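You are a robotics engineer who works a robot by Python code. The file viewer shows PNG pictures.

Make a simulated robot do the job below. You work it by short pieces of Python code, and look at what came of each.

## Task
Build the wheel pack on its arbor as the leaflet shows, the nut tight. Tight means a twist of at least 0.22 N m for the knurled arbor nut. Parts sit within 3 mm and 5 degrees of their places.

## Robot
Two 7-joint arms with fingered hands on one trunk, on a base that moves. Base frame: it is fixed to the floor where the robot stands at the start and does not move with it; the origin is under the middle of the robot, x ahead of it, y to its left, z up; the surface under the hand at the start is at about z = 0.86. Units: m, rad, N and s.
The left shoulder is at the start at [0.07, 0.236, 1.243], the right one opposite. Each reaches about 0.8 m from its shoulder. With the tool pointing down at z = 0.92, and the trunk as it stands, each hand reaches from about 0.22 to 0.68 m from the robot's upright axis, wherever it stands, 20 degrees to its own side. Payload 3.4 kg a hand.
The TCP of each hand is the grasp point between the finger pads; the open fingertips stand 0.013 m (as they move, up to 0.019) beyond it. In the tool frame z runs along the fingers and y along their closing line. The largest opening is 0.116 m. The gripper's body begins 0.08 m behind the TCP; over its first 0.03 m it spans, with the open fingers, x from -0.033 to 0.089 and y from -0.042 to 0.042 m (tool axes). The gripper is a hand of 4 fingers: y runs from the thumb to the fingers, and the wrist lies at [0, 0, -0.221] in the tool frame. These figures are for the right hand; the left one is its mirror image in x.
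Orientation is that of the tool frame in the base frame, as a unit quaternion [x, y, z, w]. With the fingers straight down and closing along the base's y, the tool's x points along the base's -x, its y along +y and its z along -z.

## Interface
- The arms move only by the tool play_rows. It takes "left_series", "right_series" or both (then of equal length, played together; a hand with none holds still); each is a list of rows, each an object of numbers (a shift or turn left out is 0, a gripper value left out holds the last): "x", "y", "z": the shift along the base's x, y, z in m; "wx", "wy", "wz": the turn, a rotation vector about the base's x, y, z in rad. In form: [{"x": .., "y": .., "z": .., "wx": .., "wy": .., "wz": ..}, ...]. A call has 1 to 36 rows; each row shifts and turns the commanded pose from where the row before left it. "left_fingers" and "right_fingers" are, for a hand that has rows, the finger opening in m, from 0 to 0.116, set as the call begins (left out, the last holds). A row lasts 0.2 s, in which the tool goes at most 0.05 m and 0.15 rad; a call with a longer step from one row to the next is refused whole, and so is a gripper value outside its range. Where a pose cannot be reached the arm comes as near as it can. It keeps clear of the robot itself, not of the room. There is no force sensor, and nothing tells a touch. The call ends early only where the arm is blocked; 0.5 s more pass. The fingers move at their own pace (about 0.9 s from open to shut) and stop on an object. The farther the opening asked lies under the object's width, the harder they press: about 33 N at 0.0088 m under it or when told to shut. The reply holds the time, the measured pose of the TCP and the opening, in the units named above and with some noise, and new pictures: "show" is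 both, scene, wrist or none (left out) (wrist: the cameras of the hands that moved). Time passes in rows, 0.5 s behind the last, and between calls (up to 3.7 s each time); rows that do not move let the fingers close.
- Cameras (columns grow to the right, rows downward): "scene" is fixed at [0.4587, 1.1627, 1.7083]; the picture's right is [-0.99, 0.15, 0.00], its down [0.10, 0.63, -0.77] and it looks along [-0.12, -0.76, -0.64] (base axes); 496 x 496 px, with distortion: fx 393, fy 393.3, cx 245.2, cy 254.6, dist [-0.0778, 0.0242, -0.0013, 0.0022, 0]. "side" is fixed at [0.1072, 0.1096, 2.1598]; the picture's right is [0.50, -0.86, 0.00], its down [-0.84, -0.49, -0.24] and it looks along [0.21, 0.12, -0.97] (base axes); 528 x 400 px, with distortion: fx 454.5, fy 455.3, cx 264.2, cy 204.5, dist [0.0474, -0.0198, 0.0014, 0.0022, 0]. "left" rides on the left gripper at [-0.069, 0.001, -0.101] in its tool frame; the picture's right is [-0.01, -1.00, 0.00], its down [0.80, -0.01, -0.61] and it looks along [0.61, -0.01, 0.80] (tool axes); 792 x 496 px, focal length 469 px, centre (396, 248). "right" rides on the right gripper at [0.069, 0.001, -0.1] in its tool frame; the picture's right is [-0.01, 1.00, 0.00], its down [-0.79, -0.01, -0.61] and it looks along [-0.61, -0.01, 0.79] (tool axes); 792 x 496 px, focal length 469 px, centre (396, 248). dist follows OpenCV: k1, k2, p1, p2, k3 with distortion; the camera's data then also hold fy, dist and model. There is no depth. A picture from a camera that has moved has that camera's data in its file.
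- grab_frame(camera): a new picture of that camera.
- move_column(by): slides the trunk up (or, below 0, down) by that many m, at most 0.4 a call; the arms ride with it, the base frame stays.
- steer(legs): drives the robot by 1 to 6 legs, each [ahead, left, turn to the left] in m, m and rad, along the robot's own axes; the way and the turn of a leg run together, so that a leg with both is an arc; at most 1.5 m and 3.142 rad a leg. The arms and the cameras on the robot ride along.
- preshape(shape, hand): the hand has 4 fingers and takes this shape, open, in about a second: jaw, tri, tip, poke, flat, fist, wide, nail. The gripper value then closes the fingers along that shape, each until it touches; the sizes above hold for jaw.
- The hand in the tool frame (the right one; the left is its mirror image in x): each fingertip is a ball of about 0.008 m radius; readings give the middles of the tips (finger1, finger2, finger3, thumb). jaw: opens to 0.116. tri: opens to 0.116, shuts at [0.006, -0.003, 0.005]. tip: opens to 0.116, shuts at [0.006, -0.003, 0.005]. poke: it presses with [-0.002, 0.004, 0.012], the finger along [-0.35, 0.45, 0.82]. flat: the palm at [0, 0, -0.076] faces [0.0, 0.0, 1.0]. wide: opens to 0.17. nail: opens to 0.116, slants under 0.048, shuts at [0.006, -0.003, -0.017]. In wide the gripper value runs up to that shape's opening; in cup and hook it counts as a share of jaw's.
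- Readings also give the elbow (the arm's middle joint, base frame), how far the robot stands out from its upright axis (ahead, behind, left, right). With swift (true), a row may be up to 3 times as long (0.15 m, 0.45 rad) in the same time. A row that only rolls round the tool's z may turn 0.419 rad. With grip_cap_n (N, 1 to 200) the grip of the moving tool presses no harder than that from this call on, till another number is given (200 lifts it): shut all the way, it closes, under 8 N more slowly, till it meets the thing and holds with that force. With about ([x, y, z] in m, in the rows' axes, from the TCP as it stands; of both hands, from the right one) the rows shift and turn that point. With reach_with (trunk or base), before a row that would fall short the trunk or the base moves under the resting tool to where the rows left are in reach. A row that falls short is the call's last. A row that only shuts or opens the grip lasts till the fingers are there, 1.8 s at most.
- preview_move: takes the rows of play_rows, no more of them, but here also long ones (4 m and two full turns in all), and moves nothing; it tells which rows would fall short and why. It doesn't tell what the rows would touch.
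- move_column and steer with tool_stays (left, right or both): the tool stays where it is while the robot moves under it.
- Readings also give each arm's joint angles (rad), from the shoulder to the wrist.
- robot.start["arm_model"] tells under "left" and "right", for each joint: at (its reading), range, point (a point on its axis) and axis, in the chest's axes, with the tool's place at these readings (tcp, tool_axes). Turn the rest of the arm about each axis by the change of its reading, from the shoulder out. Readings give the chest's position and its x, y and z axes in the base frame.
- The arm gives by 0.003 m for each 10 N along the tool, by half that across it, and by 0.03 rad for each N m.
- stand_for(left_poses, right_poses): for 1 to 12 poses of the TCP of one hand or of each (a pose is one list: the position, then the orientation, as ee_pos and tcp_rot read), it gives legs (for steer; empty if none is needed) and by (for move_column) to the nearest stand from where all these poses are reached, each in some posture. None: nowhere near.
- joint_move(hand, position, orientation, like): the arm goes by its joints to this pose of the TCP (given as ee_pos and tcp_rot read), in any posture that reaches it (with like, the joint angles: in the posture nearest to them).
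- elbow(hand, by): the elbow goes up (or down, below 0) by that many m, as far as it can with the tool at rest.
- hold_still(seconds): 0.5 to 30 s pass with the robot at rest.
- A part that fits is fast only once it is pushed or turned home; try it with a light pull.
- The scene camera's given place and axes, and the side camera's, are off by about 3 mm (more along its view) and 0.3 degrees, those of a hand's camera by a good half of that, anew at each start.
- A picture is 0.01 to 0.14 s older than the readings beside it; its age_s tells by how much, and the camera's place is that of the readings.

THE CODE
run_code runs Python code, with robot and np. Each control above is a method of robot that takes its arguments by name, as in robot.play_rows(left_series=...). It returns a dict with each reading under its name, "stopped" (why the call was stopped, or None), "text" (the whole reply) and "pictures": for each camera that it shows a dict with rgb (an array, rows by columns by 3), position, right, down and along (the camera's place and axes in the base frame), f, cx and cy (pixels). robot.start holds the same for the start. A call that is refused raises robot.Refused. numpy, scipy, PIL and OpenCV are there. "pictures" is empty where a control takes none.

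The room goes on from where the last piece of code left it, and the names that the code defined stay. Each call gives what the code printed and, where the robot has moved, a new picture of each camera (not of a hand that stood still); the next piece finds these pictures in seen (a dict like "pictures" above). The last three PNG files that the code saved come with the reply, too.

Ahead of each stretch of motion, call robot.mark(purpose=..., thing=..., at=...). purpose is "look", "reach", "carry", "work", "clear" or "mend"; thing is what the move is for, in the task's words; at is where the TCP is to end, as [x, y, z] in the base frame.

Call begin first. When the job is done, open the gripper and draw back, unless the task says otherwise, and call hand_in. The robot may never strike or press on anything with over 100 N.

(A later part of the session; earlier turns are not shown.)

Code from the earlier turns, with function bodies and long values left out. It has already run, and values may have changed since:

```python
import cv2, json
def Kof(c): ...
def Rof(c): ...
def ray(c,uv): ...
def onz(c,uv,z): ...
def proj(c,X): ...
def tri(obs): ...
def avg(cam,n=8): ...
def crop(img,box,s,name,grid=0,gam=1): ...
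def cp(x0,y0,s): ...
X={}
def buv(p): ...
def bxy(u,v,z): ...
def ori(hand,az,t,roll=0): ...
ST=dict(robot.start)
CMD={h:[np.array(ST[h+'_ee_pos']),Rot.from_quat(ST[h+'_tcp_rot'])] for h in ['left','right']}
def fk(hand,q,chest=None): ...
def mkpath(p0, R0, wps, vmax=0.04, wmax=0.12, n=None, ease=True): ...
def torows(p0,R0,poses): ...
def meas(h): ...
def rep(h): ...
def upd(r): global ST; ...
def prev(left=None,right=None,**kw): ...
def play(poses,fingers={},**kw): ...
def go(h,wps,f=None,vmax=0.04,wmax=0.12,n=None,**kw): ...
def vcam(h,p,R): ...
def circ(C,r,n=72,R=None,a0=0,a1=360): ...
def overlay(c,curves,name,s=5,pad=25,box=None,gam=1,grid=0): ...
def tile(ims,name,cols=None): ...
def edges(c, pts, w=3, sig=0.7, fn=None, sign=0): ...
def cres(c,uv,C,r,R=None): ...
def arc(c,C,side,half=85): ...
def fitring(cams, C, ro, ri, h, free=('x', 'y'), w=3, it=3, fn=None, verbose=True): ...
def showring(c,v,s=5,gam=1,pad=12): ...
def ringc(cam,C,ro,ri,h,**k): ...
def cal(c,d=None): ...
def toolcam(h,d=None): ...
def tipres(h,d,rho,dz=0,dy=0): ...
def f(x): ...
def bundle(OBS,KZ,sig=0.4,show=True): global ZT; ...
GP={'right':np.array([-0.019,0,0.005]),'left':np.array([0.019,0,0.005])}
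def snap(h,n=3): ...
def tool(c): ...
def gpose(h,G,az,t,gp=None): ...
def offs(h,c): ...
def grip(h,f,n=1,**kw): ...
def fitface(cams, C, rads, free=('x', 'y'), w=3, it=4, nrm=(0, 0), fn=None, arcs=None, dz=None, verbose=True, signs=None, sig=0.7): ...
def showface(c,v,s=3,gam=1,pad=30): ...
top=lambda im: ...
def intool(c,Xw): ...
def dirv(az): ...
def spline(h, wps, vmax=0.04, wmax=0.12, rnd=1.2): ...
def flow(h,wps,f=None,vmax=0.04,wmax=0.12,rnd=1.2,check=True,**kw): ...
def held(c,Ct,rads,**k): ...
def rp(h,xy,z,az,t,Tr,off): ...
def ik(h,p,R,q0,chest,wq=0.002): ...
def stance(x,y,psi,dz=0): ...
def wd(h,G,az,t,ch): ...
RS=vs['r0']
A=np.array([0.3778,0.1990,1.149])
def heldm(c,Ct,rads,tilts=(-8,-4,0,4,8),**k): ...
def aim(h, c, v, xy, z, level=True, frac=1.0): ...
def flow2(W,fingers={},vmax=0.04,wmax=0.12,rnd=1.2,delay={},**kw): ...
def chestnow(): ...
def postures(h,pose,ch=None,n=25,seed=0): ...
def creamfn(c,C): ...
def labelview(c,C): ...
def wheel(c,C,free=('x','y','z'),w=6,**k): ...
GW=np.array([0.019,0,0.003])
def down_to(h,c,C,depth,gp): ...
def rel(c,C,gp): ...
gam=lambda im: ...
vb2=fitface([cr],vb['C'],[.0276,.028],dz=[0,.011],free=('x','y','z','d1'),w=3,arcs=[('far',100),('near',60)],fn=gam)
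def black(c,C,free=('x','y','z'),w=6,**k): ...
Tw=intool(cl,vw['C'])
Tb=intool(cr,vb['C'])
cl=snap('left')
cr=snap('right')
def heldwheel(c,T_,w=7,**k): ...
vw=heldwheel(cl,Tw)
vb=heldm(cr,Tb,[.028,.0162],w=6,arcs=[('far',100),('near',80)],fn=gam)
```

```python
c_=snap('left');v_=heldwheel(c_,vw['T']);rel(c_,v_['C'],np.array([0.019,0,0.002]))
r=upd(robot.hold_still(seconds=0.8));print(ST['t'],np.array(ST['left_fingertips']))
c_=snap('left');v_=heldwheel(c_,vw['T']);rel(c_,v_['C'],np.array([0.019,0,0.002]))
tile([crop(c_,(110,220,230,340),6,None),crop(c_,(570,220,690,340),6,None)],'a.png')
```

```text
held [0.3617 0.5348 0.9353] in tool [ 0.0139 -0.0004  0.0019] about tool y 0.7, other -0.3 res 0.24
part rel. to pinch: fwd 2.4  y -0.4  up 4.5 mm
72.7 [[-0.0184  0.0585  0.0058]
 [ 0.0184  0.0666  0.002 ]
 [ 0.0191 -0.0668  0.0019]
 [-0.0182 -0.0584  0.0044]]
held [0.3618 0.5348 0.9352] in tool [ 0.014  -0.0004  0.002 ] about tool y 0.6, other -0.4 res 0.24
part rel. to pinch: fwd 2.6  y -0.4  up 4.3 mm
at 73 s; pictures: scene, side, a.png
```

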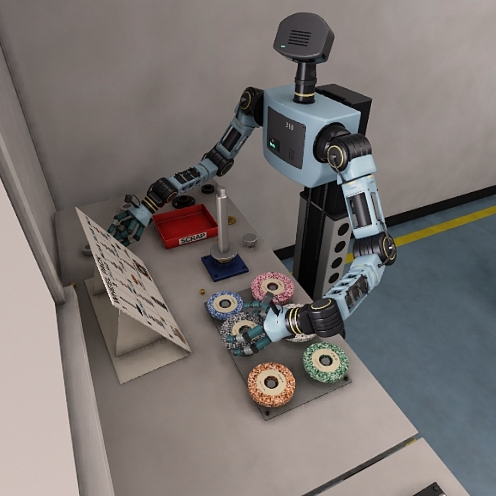

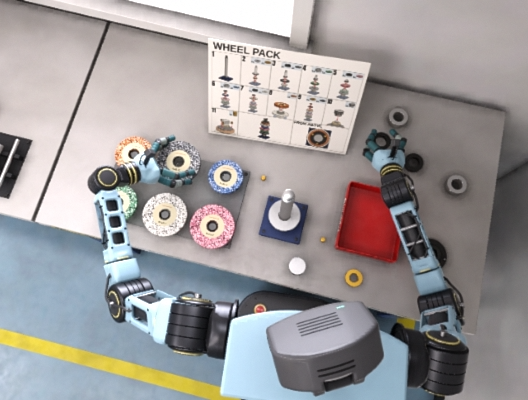

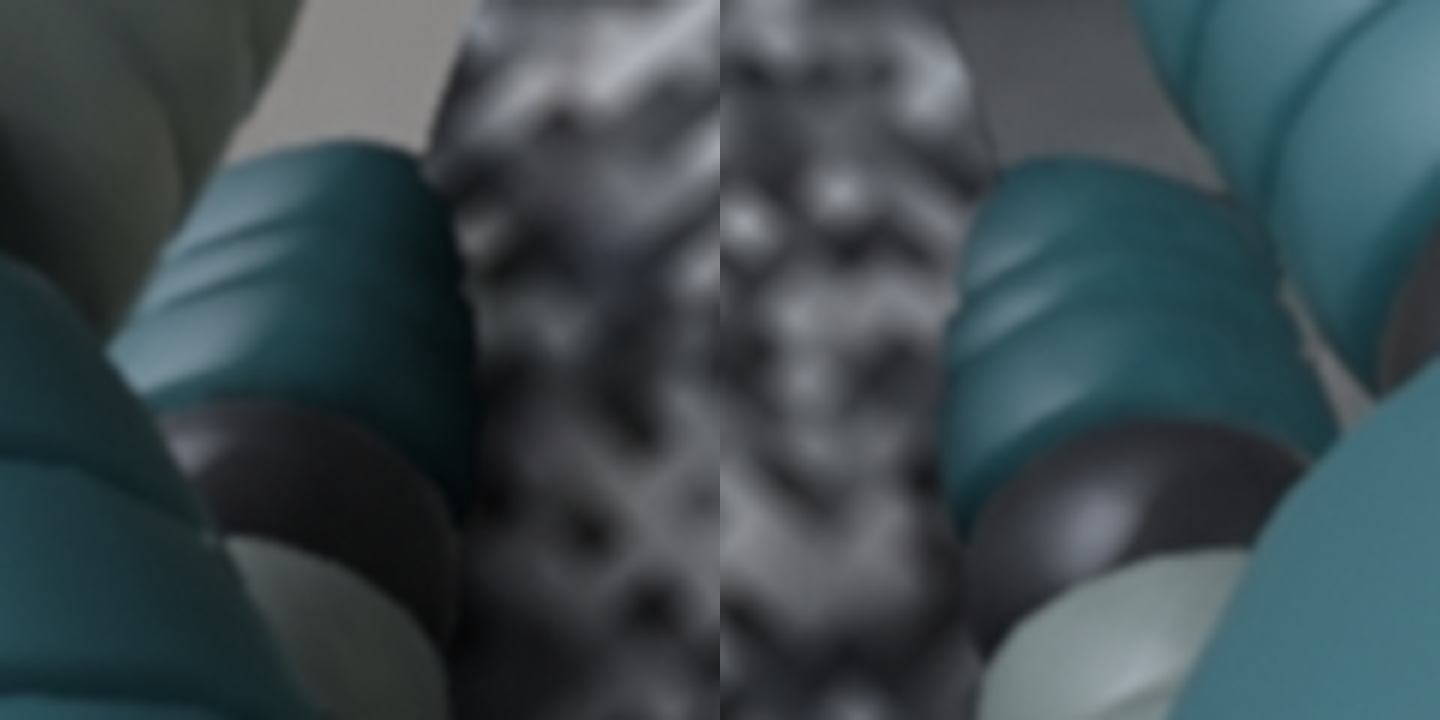

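```python
np.set_printoptions(precision=5)
c_=snap('left',5);v_=heldwheel(c_,vw['T']);rel(c_,v_['C'],np.array([0.019,0,0.002]))
r=upd(robot.hold_still(seconds=2));print(ST['t'],np.array(ST['left_fingertips']))
c2_=snap('left',5);v_=heldwheel(c2_,vw['T']);rel(c2_,v_['C'],np.array([0.019,0,0.002]))
np.set_printoptions(precision=4)
g1,g2=[cv2.cvtColor(c['rgb'],cv2.COLOR_RGB2GRAY).astype(np.float32) for c in(c_,c2_)]
m=np.zeros(g1.shape,np.uint8);cv2.circle(m,(398,290),170,1,-1)
print(cv2.findTransformECC(g1,g2,np.eye(2,3,dtype=np.float32),cv2.MOTION_AFFINE,(3,100,1e-7),m,1)[1])
```

```text
held [0.3618  0.53478 0.9352 ] in tool [ 0.01394 -0.00037  0.00205] about tool y 0.6, other -0.4 res 0.24
part rel. to pinch: fwd 2.6  y -0.4  up 4.4 mm
74.7 [[-0.0184  0.0585  0.0058]
 [ 0.0184  0.0666  0.002 ]
 [ 0.0191 -0.0668  0.0019]
 [-0.0182 -0.0584  0.0044]]
held [0.36189 0.53477 0.93508] in tool [ 0.01395 -0.00038  0.00206] about tool y 0.6, other -0.5 res 0.24
part rel. to pinch: fwd 2.6  y -0.4  up 4.3 mm
[[ 1.     -0.      0.0008]
 [ 0.      0.9999  0.0318]]
at 75 s; pictures: scene, side
```

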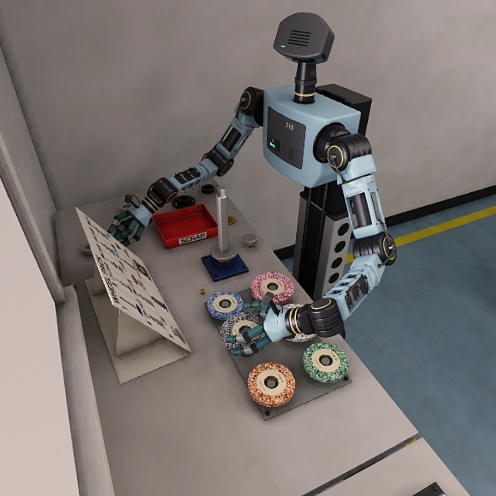

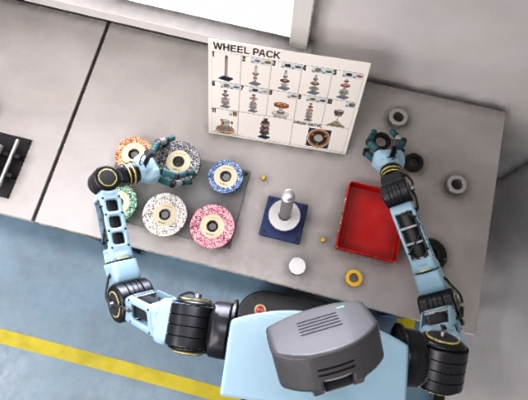

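```python
Tw=v_['T'];offL=np.array([0.0008,-0.0018,-0.0007]);A=np.array([0.3785,0.1988,1.1485])
flow('left',[rp('left',[0.364,0.49],1.06,-34,60,Tw,offL),rp('left',[0.372,0.33],1.19,-50,60,Tw,offL),rp('left',A,1.192,-60,60,Tw,offL),rp('left',A,1.174,-60,60,Tw,offL)],vmax=0.028,wmax=0.08,rnd=1.0)
cl=snap('left');offs('left',cl);print(np.array(ST['left_fingertips']))
vw=heldwheel(cl,Tw);rel(cl,vw['C'],np.array([0.019,0,0.002]))
def stub(c,w=6,half=100,free=('x','y'),z=1.1485): return fitface([c],[A[0],A[1],z],[RS],free=free,w=w,arcs=[('far',half)])
s_=stub(cl)
tile([overlay(cl,vw['curves'](cl)+s_['curves'](cl)+[circ(A,RS)],None,4,pad=10)],'a.png')
```

```text
left pos [0.3811 0.195  1.1887] err mm [ 0.5 -1.3  0.9] rot err deg [-0.05 -0.08  0.03] grip 0.1009 q [ 0.58  0.81 -0.21  2.27  1.78 -1.36  1.19] elbow [0.0734, 0.4475, 1.0982]
left true-cmd mm [ 2.7 -2.7 -0.3] deg [ 0.13 -0.18  0.11]
[[-0.0184  0.0585  0.0058]
 [ 0.0184  0.0666  0.002 ]
 [ 0.0191 -0.0668  0.0019]
 [-0.0182 -0.0584  0.0044]]
held [0.3808 0.1976 1.1738] in tool [ 0.0142 -0.0002  0.0028] about tool y 2.9, other -0.2 res 0.25
part rel. to pinch: fwd 3.1  y -0.2  up 3.7 mm
[0.3807 0.1986 1.1485] tilt deg [0. 0.] {} res 0.35 60
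at 79 s; pictures: scene, left, side, a.png
```

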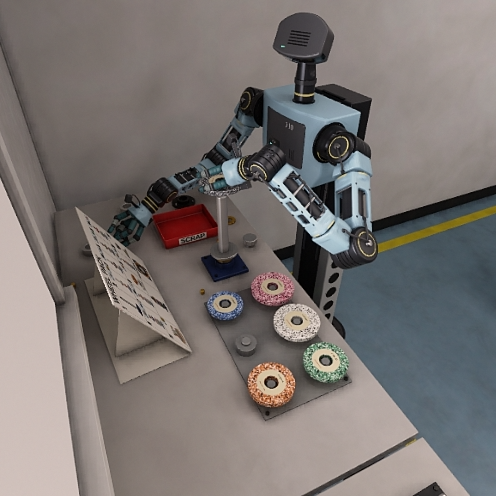

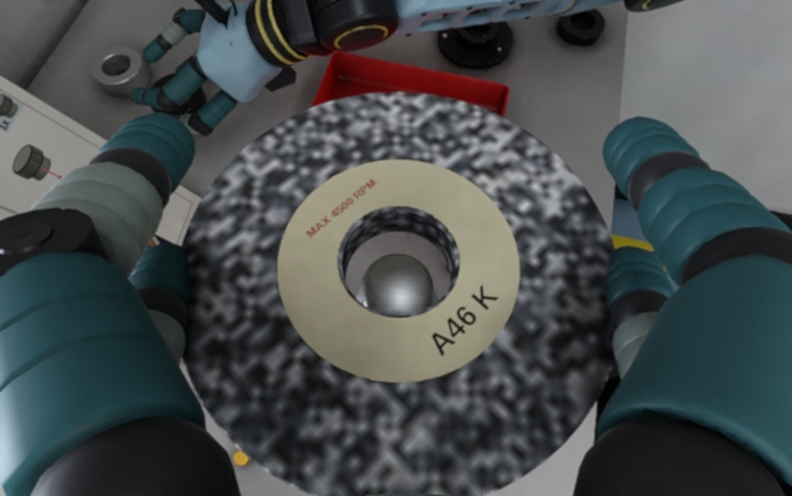

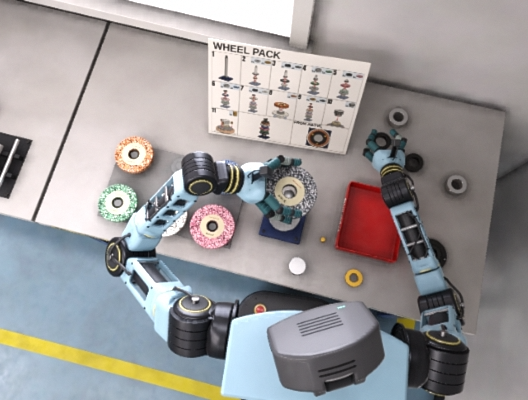

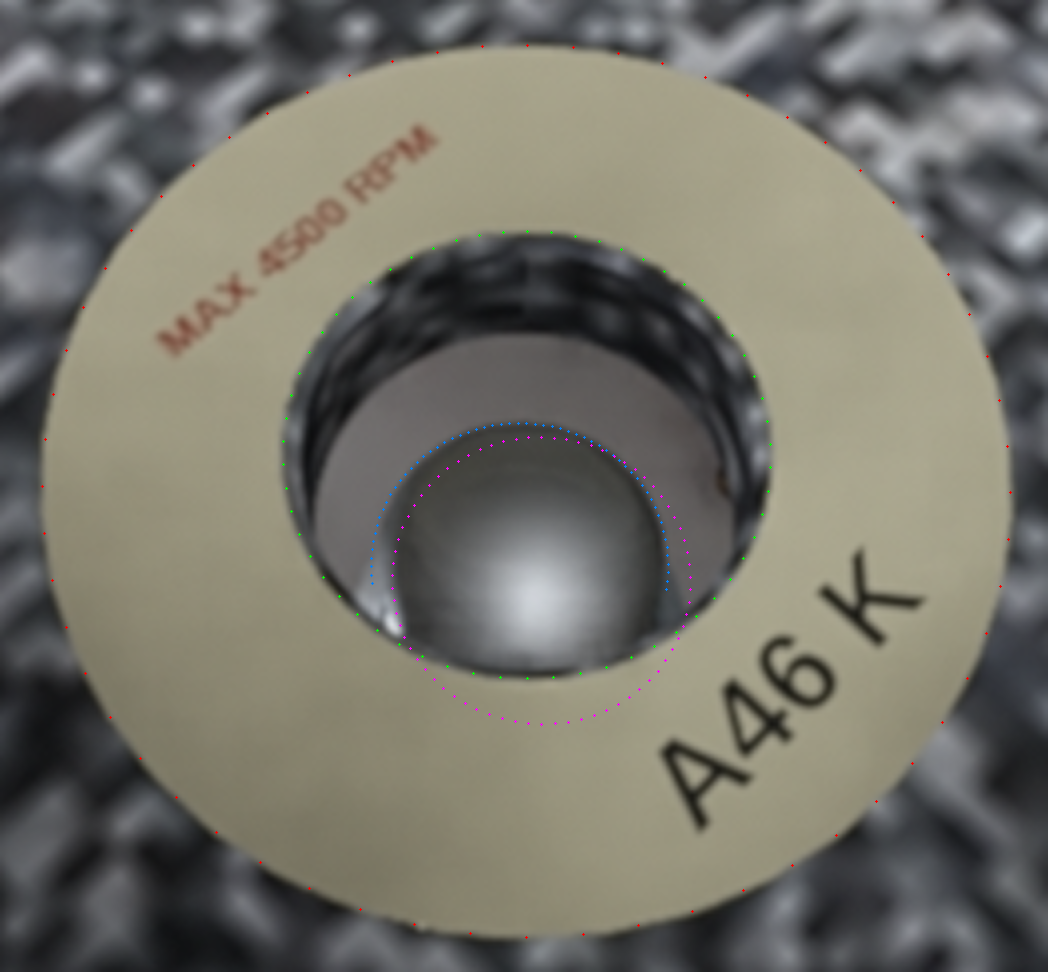

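```python
xy=s_['C'][:2]-[0.0002,0]
go('left',[aim('left',cl,vw,xy,1.150),aim('left',cl,vw,xy,1.105)],vmax=0.009,wmax=0.04)
cl=snap('left');offs('left',cl);print(np.array(ST['left_fingertips']))
vw2=heldwheel(cl,vw['T'],arcs=[('near',130),('near',70)],tilts=(-3,0,3));rel(cl,vw2['C'],np.array([0.019,0,0.002]))
tile([showface(cl,vw2,3,pad=60)],'a.png')
```

```text
left pos [0.3813 0.1958 1.1195] err mm [ 1.3 -2.1  0.2] rot err deg [-0.26 -0.   -0.01] grip 0.1009 q [ 0.27  0.81 -0.16  2.29  1.73 -1.25  0.96] elbow [0.0268, 0.4284, 1.0672]
left true-cmd mm [ 1.8 -2.5 -0.5] deg [-0.24 -0.03  0.11]
[[-0.0184  0.0585  0.0058]
 [ 0.0186  0.0642  0.0037]
 [ 0.0186 -0.0666  0.002 ]
 [-0.0182 -0.0584  0.0044]]
held [0.3797 0.1983 1.1044] in tool [ 0.0144 -0.0003  0.0033] about tool y -0.2, other 0.5 res 0.24
part rel. to pinch: fwd 3.3  y -0.3  up 3.5 mm
at 81 s; pictures: scene, left, side, a.png
```

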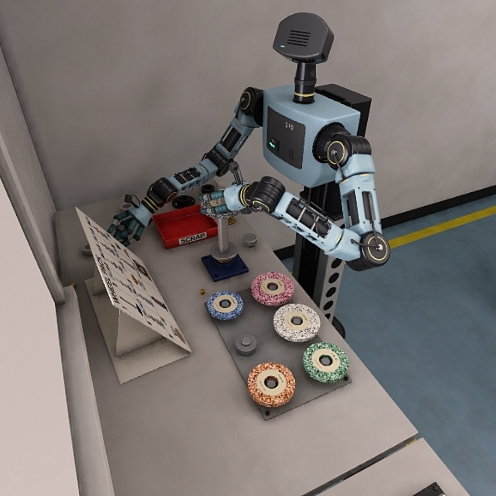

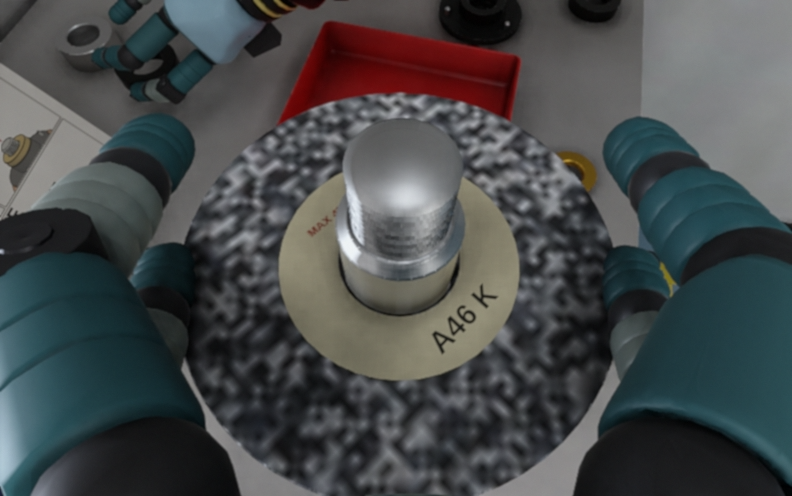

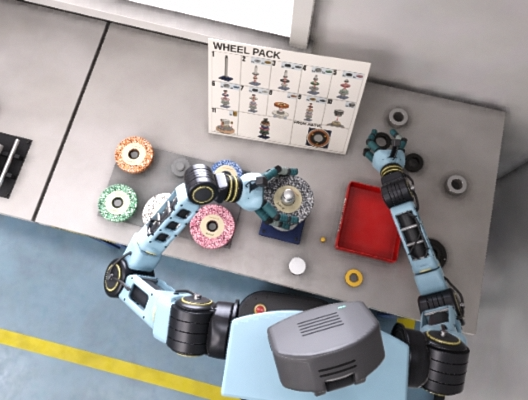

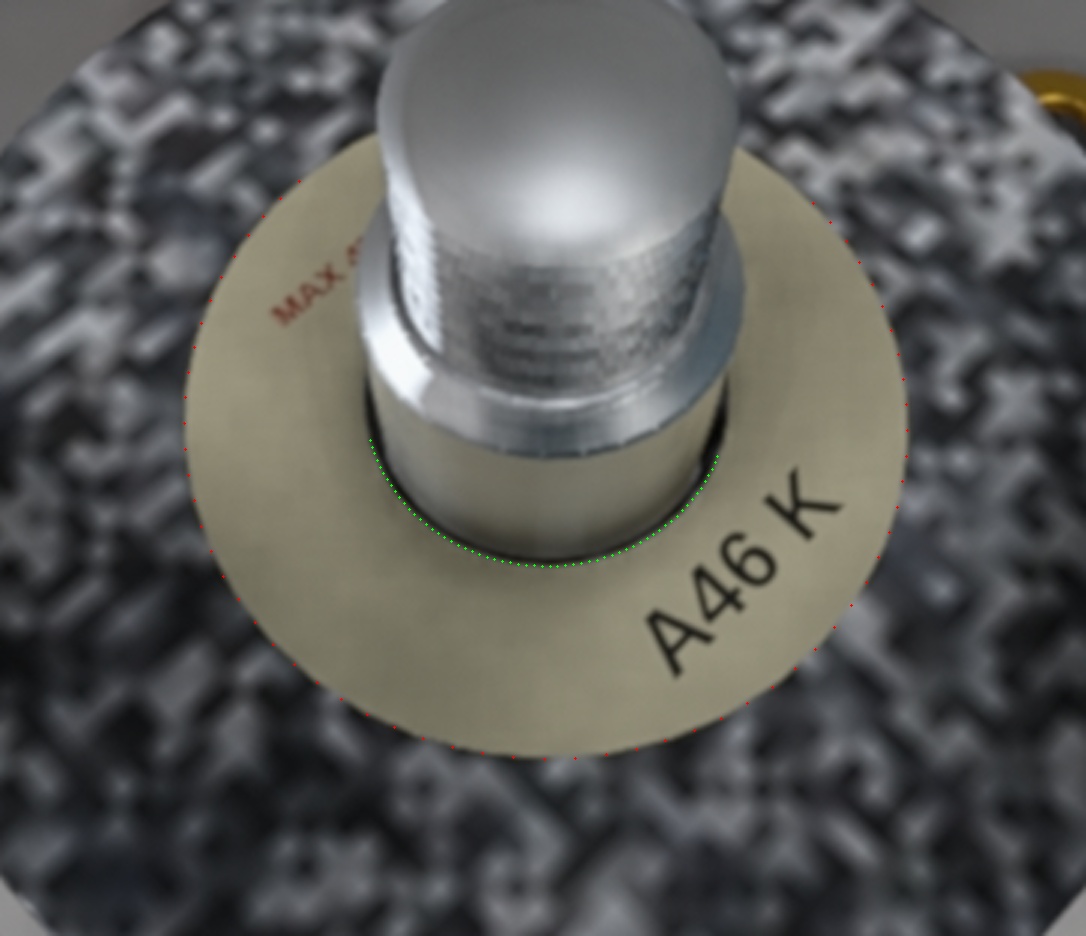

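```python
p=CMD['left'][0].copy();p[2]+=0.9440-vw2['z']
go('left',[(p,None)],vmax=0.02)
cl=snap('left');offs('left',cl)
v1_=heldwheel(cl,vw2['T'],arcs=[('near',120),('near',70)],tilts=(0,))
robot.mark(purpose='clear',thing='grey wheel',at=(CMD['left'][0]-0.09*dirv(-60)+[0,0,0.05]).tolist())
grip('left',0.15,n=4)
cl=snap('left')
v2_=heldwheel(cl,v1_['T'],arcs=[('near',120),('near',70)],tilts=(0,))
```

```text
left pos [0.3804 0.1978 0.9607] err mm [ 0.4 -0.1  1.9] rot err deg [-0.1  -0.05 -0.12] grip 0.1009 q [-0.05  0.71 -0.26  2.07  1.61 -1.11  0.49] elbow [-0.0258, 0.3844, 1.0308]
left true-cmd mm [ 2.9 -2.   0.3] deg [ 0.06 -0.16  0.04]
held [0.3813 0.1982 0.9449] in tool [ 0.0139 -0.0003  0.0039] about tool y -0.2, other 0.1 res 0.24
left pos [0.3789 0.1985 0.9592] err mm [-1.1  0.6  0.4] rot err deg [-0.13  0.22 -0.02] grip 0.1486 q [-0.05  0.71 -0.26  2.07  1.61 -1.11  0.49] elbow [-0.0258, 0.3844, 1.0308]
[[-0.0183  0.0825 -0.0064]
 [ 0.0186  0.083  -0.0062]
 [ 0.019  -0.0837 -0.007 ]
 [-0.0192 -0.0836 -0.0054]]
held [0.3787 0.1981 0.9456] in tool [ 0.0121 -0.0007  0.0047] about tool y -0.0, other 0.1 res 0.24
at 87 s; pictures: scene, left, side
```

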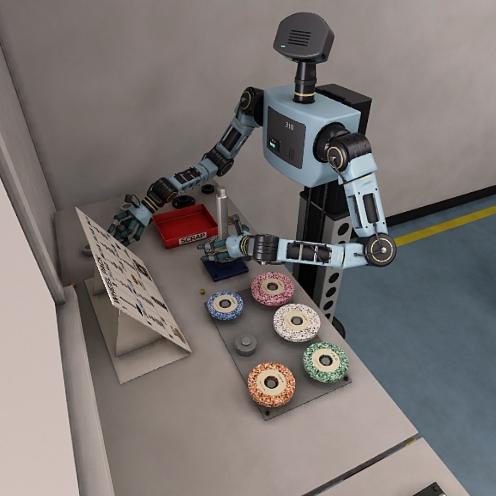

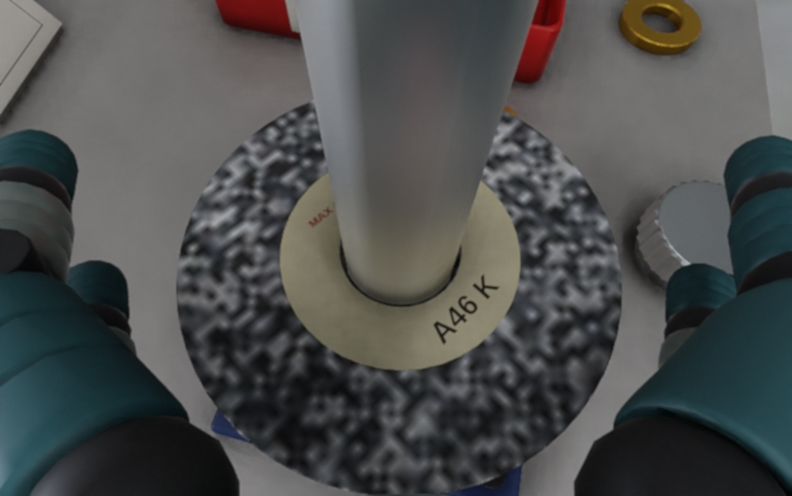

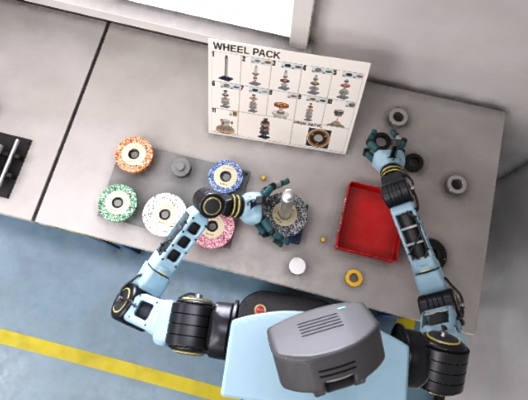

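```python
offR=np.array([0.001,0.0,-0.0005]);offL=np.array([0.0012,-0.002,-0.0005]);Tb=vb['T']
G5=np.array([0.019,0,0.005])
X['green']=np.array([0.1765,0.629,0.9025])
def over(h,T_,az,t,off,z=1.168): return [rp(h,A,1.187,az,t,T_,off),rp(h,A,z,az,t,T_,off)]
robot.mark(purpose='carry',thing='black spacer (right hand); the left hand reaches for the green wheel',at=rp('right',A,0.959,100,62,Tb,offR)[0].tolist())
flow2({'left':[gpose('left',[0.335,0.275,0.985],-60,62,G5),gpose('left',[0.23,0.52,0.99],-25,61,G5),rp('left',X['green'],0.932,-10,60,G5,offL)],
       'right':[rp('right',[0.63,0.085],1.04,48,62,Tb,offR),rp('right',[0.47,0.17],1.185,82,62,Tb,offR)]+over('right',Tb,100,62,offR)},{'left':0.128},vmax=0.036,wmax=0.11,rnd=0.9)
cl=snap('left');offs('left',cl);cr=snap('right');offs('right',cr);print(np.array(ST['left_fingertips']))
def heldblack(c,T_,**k): return heldm(c,T_,[.028,.0162],w=6,arcs=[('far',100),('near',80)],fn=gam,**k)
vb=heldblack(cr,Tb);s_=stub(cr);vw=wheel(cl,X['green'])
tile([overlay(cr,vb['curves'](cr)+s_['curves'](cr)+[circ(A,RS)],None,4,pad=10,gam=0.7),showface(cl,vw,2,pad=90)],'a.png')
```

```text
left pos [0.179  0.6316 0.9508] err mm [-1.4  1.5 -0.7] rot err deg [-0.16  0.14 -0.04] grip 0.1262 q [-0.54  0.76  0.87  1.4   1.91 -1.34  0.16] elbow [-0.1258, 0.3801, 1.079]
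right pos [0.3795 0.2048 1.1833] err mm [2.8 2.6 1.5] rot err deg [0.04 0.21 0.06] grip 0.0389 q [ 0.82  0.37 -0.69  2.22  1.18 -1.27  1.58] elbow [0.4286, -0.2151, 1.0808]
left true-cmd mm [-2.1 -1.2 -1. ] deg [-0.09  0.25  0.15]
right true-cmd mm [2.  0.  1.1] deg [0.01 0.29 0.04]
[[-0.0187  0.0721  0.001 ]
 [ 0.0188  0.0717  0.002 ]
 [ 0.0184 -0.0716  0.0011]
 [-0.0189 -0.0716  0.001 ]]
held [0.3795 0.1993 1.1686] in tool [-0.014   0.0004  0.0039] about tool y 0.4, other 0.9 res 0.21
[0.3784 0.1984 1.1485] tilt deg [0. 0.] {} res 0.38 59
[0.176  0.6282 0.9023] tilt deg [0. 0.] {} res 0.49 120
at 91 s; pictures: scene, right, left, side, a.png
```

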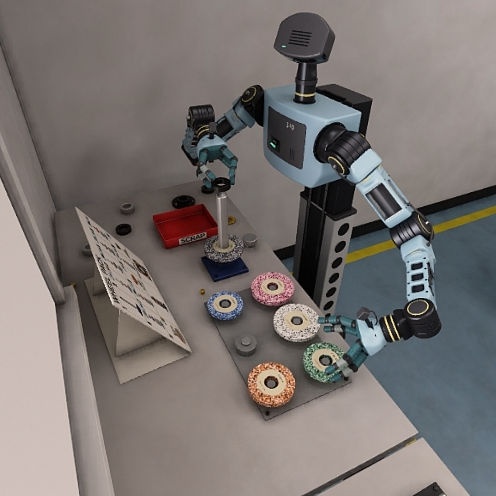

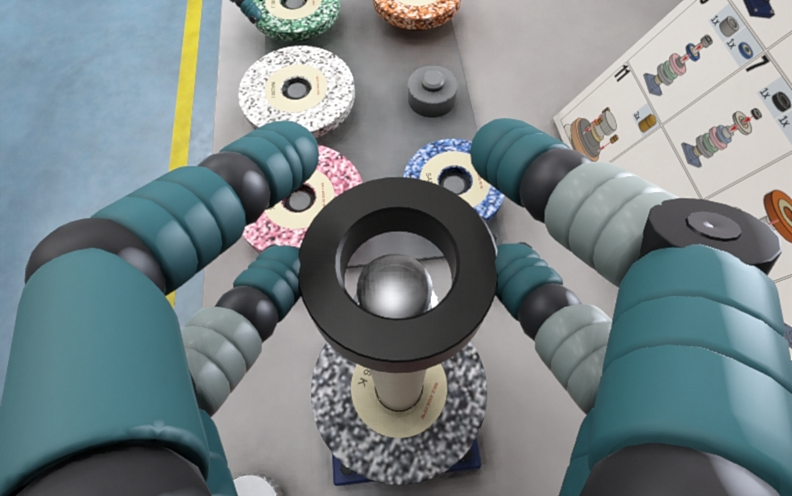

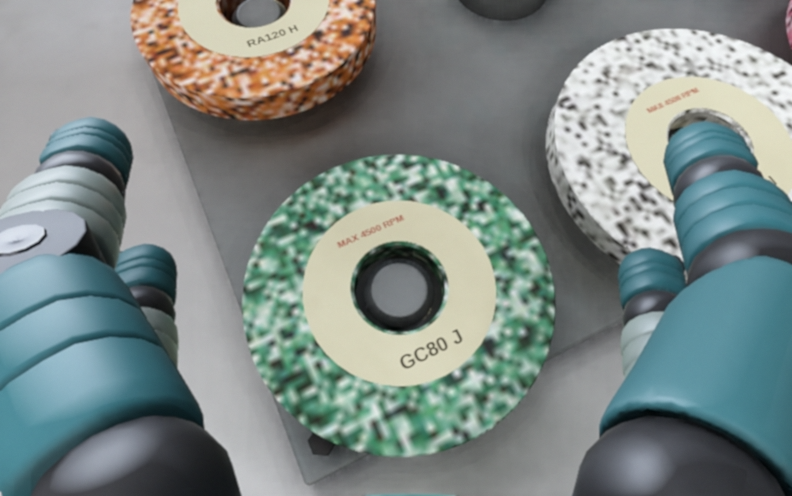

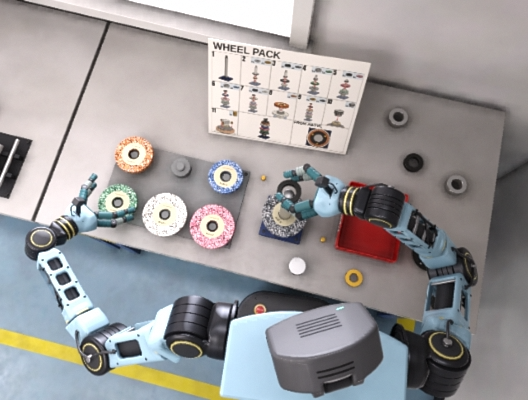

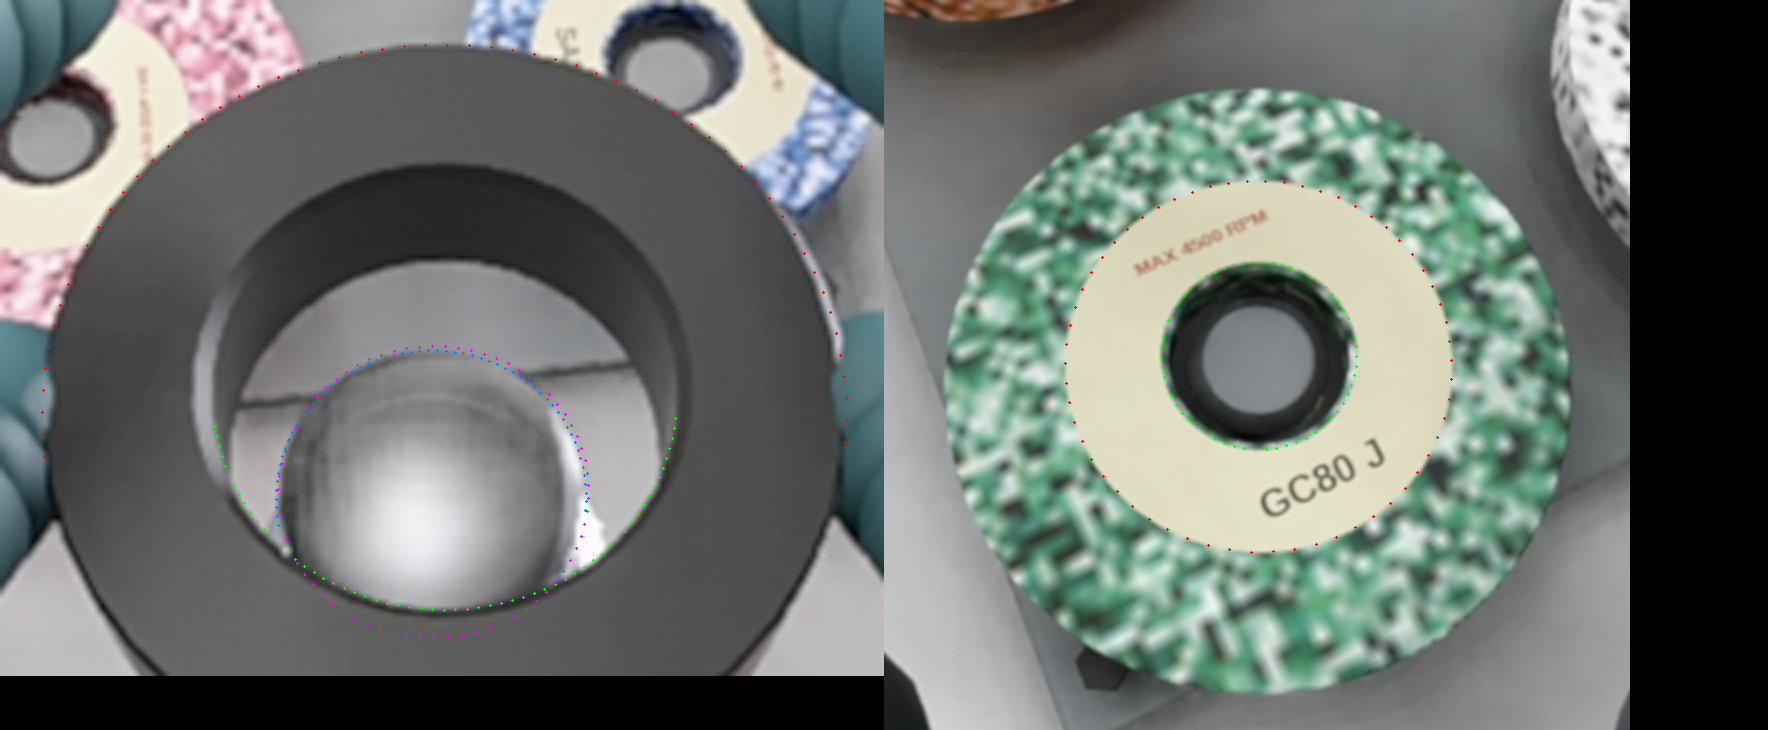

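```python
xy=s_['C'][:2]
def thread(h,c,v,xy,z1=1.150,z2=1.105): return mkpath(*CMD[h],[aim(h,c,v,xy,z1,frac=0.8),aim(h,c,v,xy,z2,frac=0.8)],vmax=0.0095,wmax=0.04)
def fw_(h): d=CMD[h][1].apply([0,0,1])*[1,1,0];return d/np.linalg.norm(d)
play({'right':thread('right',cr,vb,xy),'left':mkpath(*CMD['left'],[down_to('left',cl,vw['C']+0.001*fw_('left'),0.0098,G5)],vmax=0.012)})
cl=snap('left');cr=snap('right')
vw=wheel(cl,vw['C']);rel(cl,vw['C'],G5)
def onshaft(c,T_,h_=0.012,ro=.028):
    p,R=tool(c);v=fitface([c],p+R.apply(T_),[ro,ro],dz=[0,h_],arcs=[(arc(c,A,'far',95)[0],arc(c,A,'far',95)[0]+45),('near',60)],w=5,fn=gam,free=('x','y','z'),verbose=False)
    v['T']=intool(c,v['C']);print('on shaft',v['C'],v['T'],round(v['res'],2));return v
vb2=onshaft(cr,vb['T'])
tile([overlay(cr,[circ(tool(cr)[0]+tool(cr)[1].apply(vb['T']),.028)],None,3,pad=60,gam=0.7)],'a.png')
```

```text
right pos [0.3768 0.2016 1.1173] err mm [ 1.5  0.2 -0.8] rot err deg [-0.07  0.26  0.01] grip 0.0389 q [ 0.65  0.45 -0.76  2.25  1.08 -1.15  1.48] elbow [0.401, -0.2463, 1.0554]
left pos [0.184  0.6273 0.9138] err mm [-0.3 -1.1  1.4] rot err deg [-0.26  0.15 -0.09] grip 0.1262 q [-0.47  0.74  0.78  1.31  1.89 -1.31  0.07] elbow [-0.1139, 0.3763, 1.0644]
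[0.178  0.6286 0.9022] tilt deg [0. 0.] {} res 0.27 120
part rel. to pinch: fwd -2.5  y 0.6  up 9.4 mm
on shaft [0.3781 0.1995 1.1037] [-0.0145  0.0006  0.004 ] 0.29
at 94 s; pictures: scene, right, left, side, a.png
```

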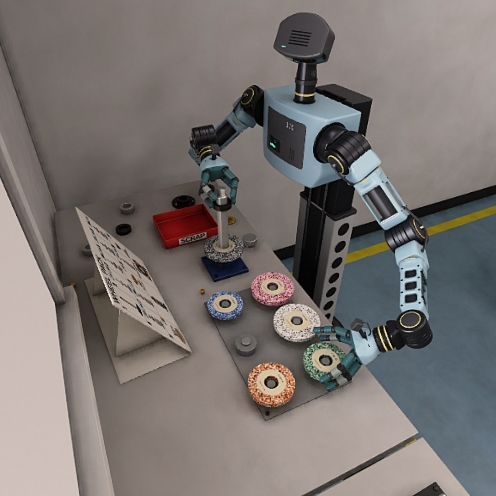

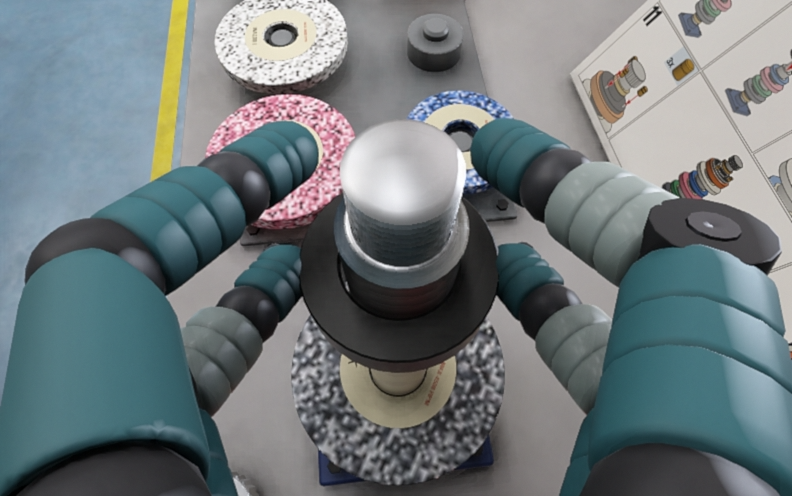

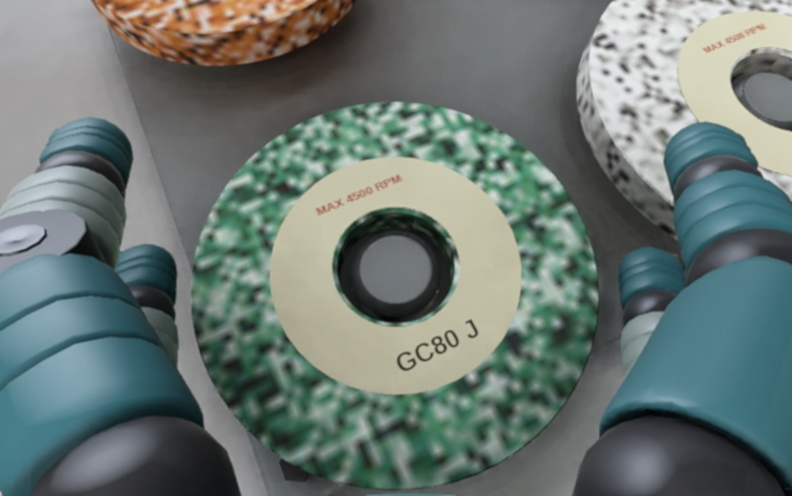

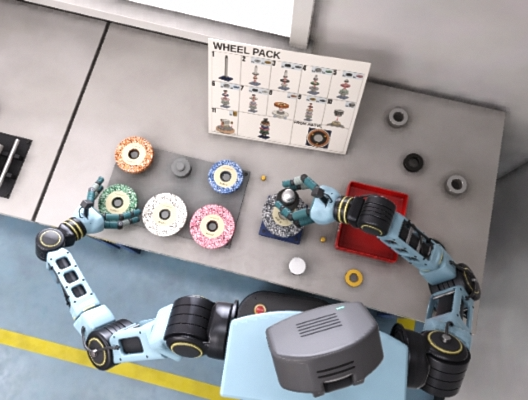

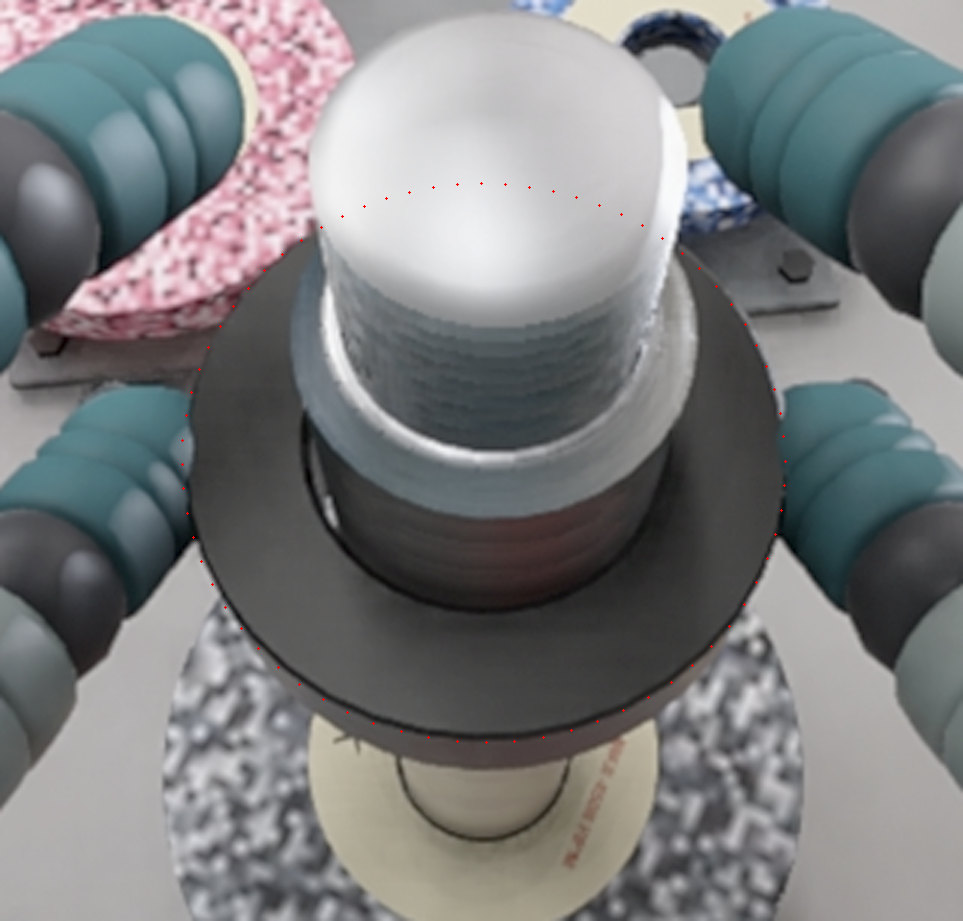

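```python
p=CMD['right'][0]+[0.0006,0,0.9585-1.1040]
pl=CMD['left'][0]-0.0015*fw_('left')+[0,0,-0.0005]
play({'right':mkpath(*CMD['right'],[(p,None)],vmax=0.02),'left':[(pl,CMD['left'][1])]},{'left':0.086})
cl=snap('left');vw=wheel(cl,vw['C']);rel(cl,vw['C'],G5);Tw=intool(cl,vw['C']);print(np.array(ST['left_fingertips']))
cr=snap('right');vb2=onshaft(cr,vb['T'])
robot.mark(purpose='carry',thing='green wheel (left hand); the right hand lets the spacer go',at=rp('left',A,0.972,-60,60,Tw,offL)[0].tolist())
play({'right':[tuple(CMD['right'])],'left':mkpath(*CMD['left'],[(CMD['left'][0]+[0,0,0.035],None)],vmax=0.008)},{'right':0.08})
print(np.array(ST['left_fingertips']),np.array(ST['right_fingertips']))
cl=snap('left');vw=heldwheel(cl,Tw);rel(cl,vw['C'],G5)
cr=snap('right');vb2=onshaft(cr,vb['T'])
```

```text
right pos [0.3772 0.2017 0.9749] err mm [1.3 0.3 2.3] rot err deg [-0.05  0.37 -0.03] grip 0.0389 q [ 0.37  0.53 -0.89  2.08  1.02 -0.82  1.15] elbow [0.3518, -0.2883, 1.0219]
left pos [0.1834 0.6284 0.9119] err mm [ 0.6 -0.2  0. ] rot err deg [-0.26  0.15 -0.09] grip 0.0872 q [-0.48  0.74  0.79  1.31  1.89 -1.32  0.06] elbow [-0.1139, 0.3763, 1.0644]
[0.1751 0.628  0.9023] tilt deg [0. 0.] {} res 0.43 120
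part rel. to pinch: fwd -2.6  y -0.6  up 10.4 mm
[[-0.0188  0.0499  0.0055]
 [ 0.019   0.0587  0.0033]
 [ 0.0195 -0.0593  0.0031]
 [-0.0197 -0.0509  0.0048]]
on shaft [0.3783 0.1972 0.9618] [-0.0125  0.0004  0.0031] 0.31
right pos [0.3779 0.2011 0.973 ] err mm [ 2.  -0.3  0.4] rot err deg [-0.1   0.22  0.07] grip 0.0799 q [ 0.39  0.54 -0.91  2.08  1.02 -0.81  1.16] elbow [0.3537, -0.2895, 1.0228]
left pos [0.183  0.6279 0.9457] err mm [ 0.2 -0.7 -1.2] rot err deg [-0.26  0.15 -0.09] grip 0.0876 q [-0.54  0.76  0.86  1.4   1.91 -1.32  0.15] elbow [-0.1238, 0.3794, 1.0757]
[[-0.0188  0.0499  0.0055]
 [ 0.019   0.0587  0.0033]
 [ 0.0195 -0.0593  0.0031]
 [-0.0197 -0.0509  0.0048]] [[ 0.0188  0.0477  0.0053]
 [-0.0192  0.045   0.0041]
 [-0.018  -0.0472  0.0047]
 [ 0.0191 -0.0482  0.0046]]
held [0.1762 0.6276 0.9374] in tool [ 0.0112 -0.0009 -0.0013] about tool y 1.6, other -0.6 res 0.28
part rel. to pinch: fwd -1.5  y -0.9  up 10.0 mm
on shaft [0.3777 0.1979 0.9609] [-0.0121  0.001   0.0033] 0.24
at 98 s; pictures: scene, right, left, side
```

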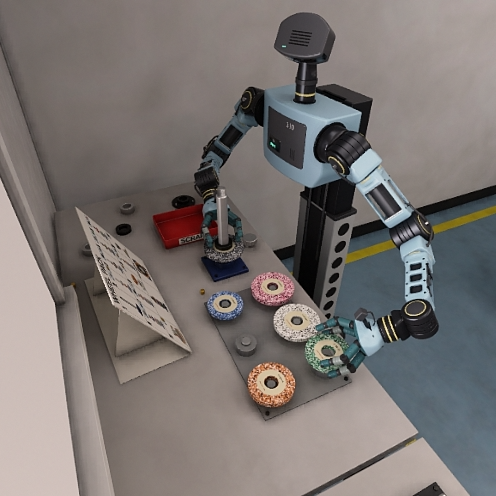

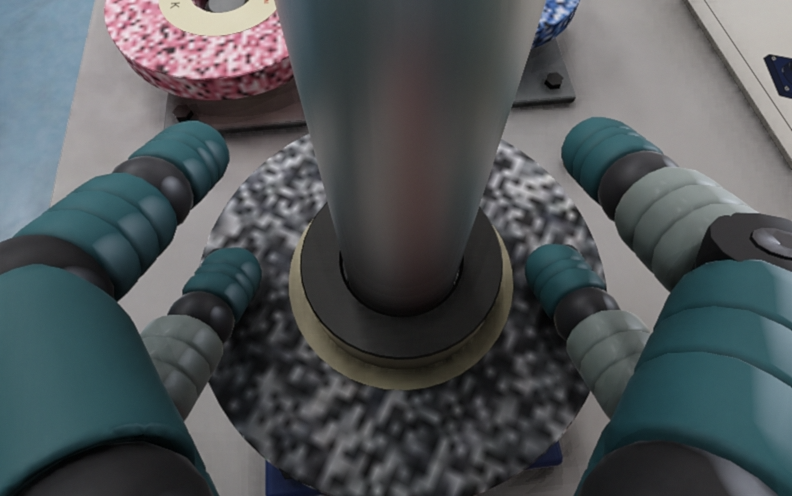

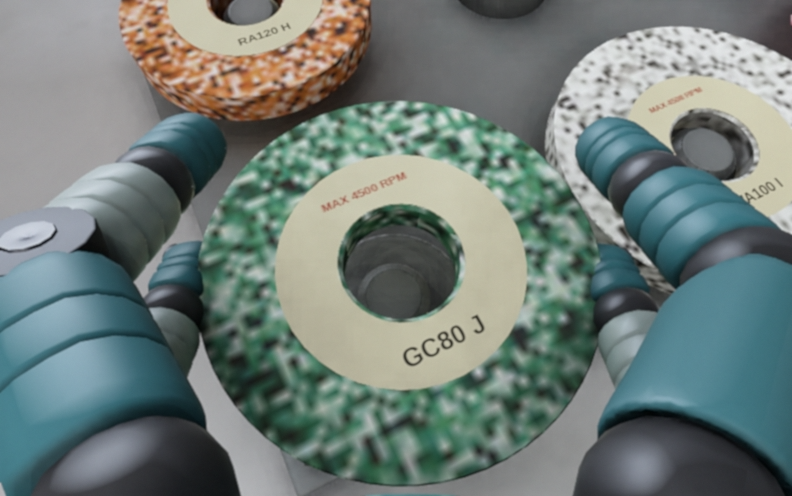

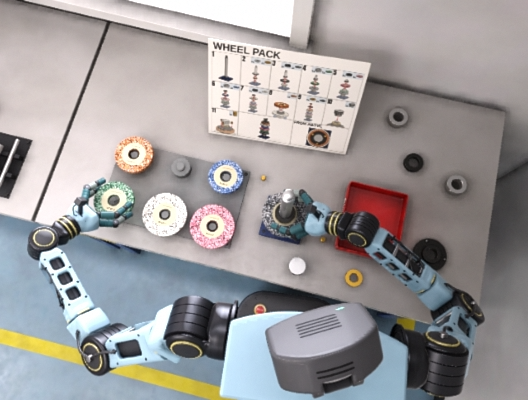

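```python
Tw=vw['T']
robot.mark(purpose='carry',thing='green wheel (left hand); the right hand reaches for the steel spacer',at=rp('left',A,0.974,-60,60,Tw,offL)[0].tolist())
flow2({'right':[gpose('right',[0.395,0.115,0.995],100,62),gpose('right',[0.56,0.0,0.99],72,62),rp('right',X['silver1'],0.912,40,62,GP['right'],offR)],
       'left':[rp('left',[0.22,0.56],1.05,-22,60,Tw,offL),rp('left',[0.335,0.33],1.19,-52,60,Tw,offL)]+over('left',Tw,-60,60,offL,1.169)},{'right':0.078},vmax=0.032,wmax=0.1,rnd=0.9)
cl=snap('left');offs('left',cl);cr=snap('right');offs('right',cr);print(np.array(ST['left_fingertips']))
vw=heldwheel(cl,Tw);rel(cl,vw['C'],G5);s_=stub(cl)
vs_=fitface([cr],X['silver1'],[.0271,.0169],free=('x','y','z'),w=6)
tile([overlay(cl,vw['curves'](cl)+s_['curves'](cl)+[circ(A,RS)],None,3,pad=10),showface(cr,vs_,4,pad=30)],'a.png')
```

```text
right pos [ 0.7244 -0.1817  0.9317] err mm [ 2.4 -2.3  0.1] rot err deg [ 0.04  0.21 -0.24] grip 0.0789 q [-0.1   1.21 -0.26  1.67  1.64 -0.21  1.05] elbow [0.3198, -0.4436, 1.1421]
left pos [0.3822 0.1937 1.178 ] err mm [ 0.7 -1.7 -0.5] rot err deg [-0.1  -0.06  0.12] grip 0.0876 q [-0.64  1.9   0.74  2.27  2.65 -0.64  0.57] elbow [0.0045, 0.4817, 1.3178]
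left true-cmd mm [ 2.7 -1.9 -0.2] deg [-0.03 -0.07  0.23]
right true-cmd mm [ 1.4 -2.   0.7] deg [0.1  0.23 0.1 ]
[[-0.0188  0.0499  0.0055]
 [ 0.019   0.0587  0.0033]
 [ 0.0195 -0.0593  0.0031]
 [-0.0192 -0.0508  0.0047]]
held [0.3805 0.1987 1.1694] in tool [ 0.0109 -0.0006 -0.001 ] about tool y 2.0, other -0.7 res 0.26
part rel. to pinch: fwd -1.2  y -0.6  up 10.0 mm
[0.3809 0.1987 1.1485] tilt deg [0. 0.] {} res 0.31 60
[ 0.7193 -0.1842  0.8882] tilt deg [0. 0.] {} res 0.28 118
at 104 s; pictures: scene, right, left, side, a.png
```

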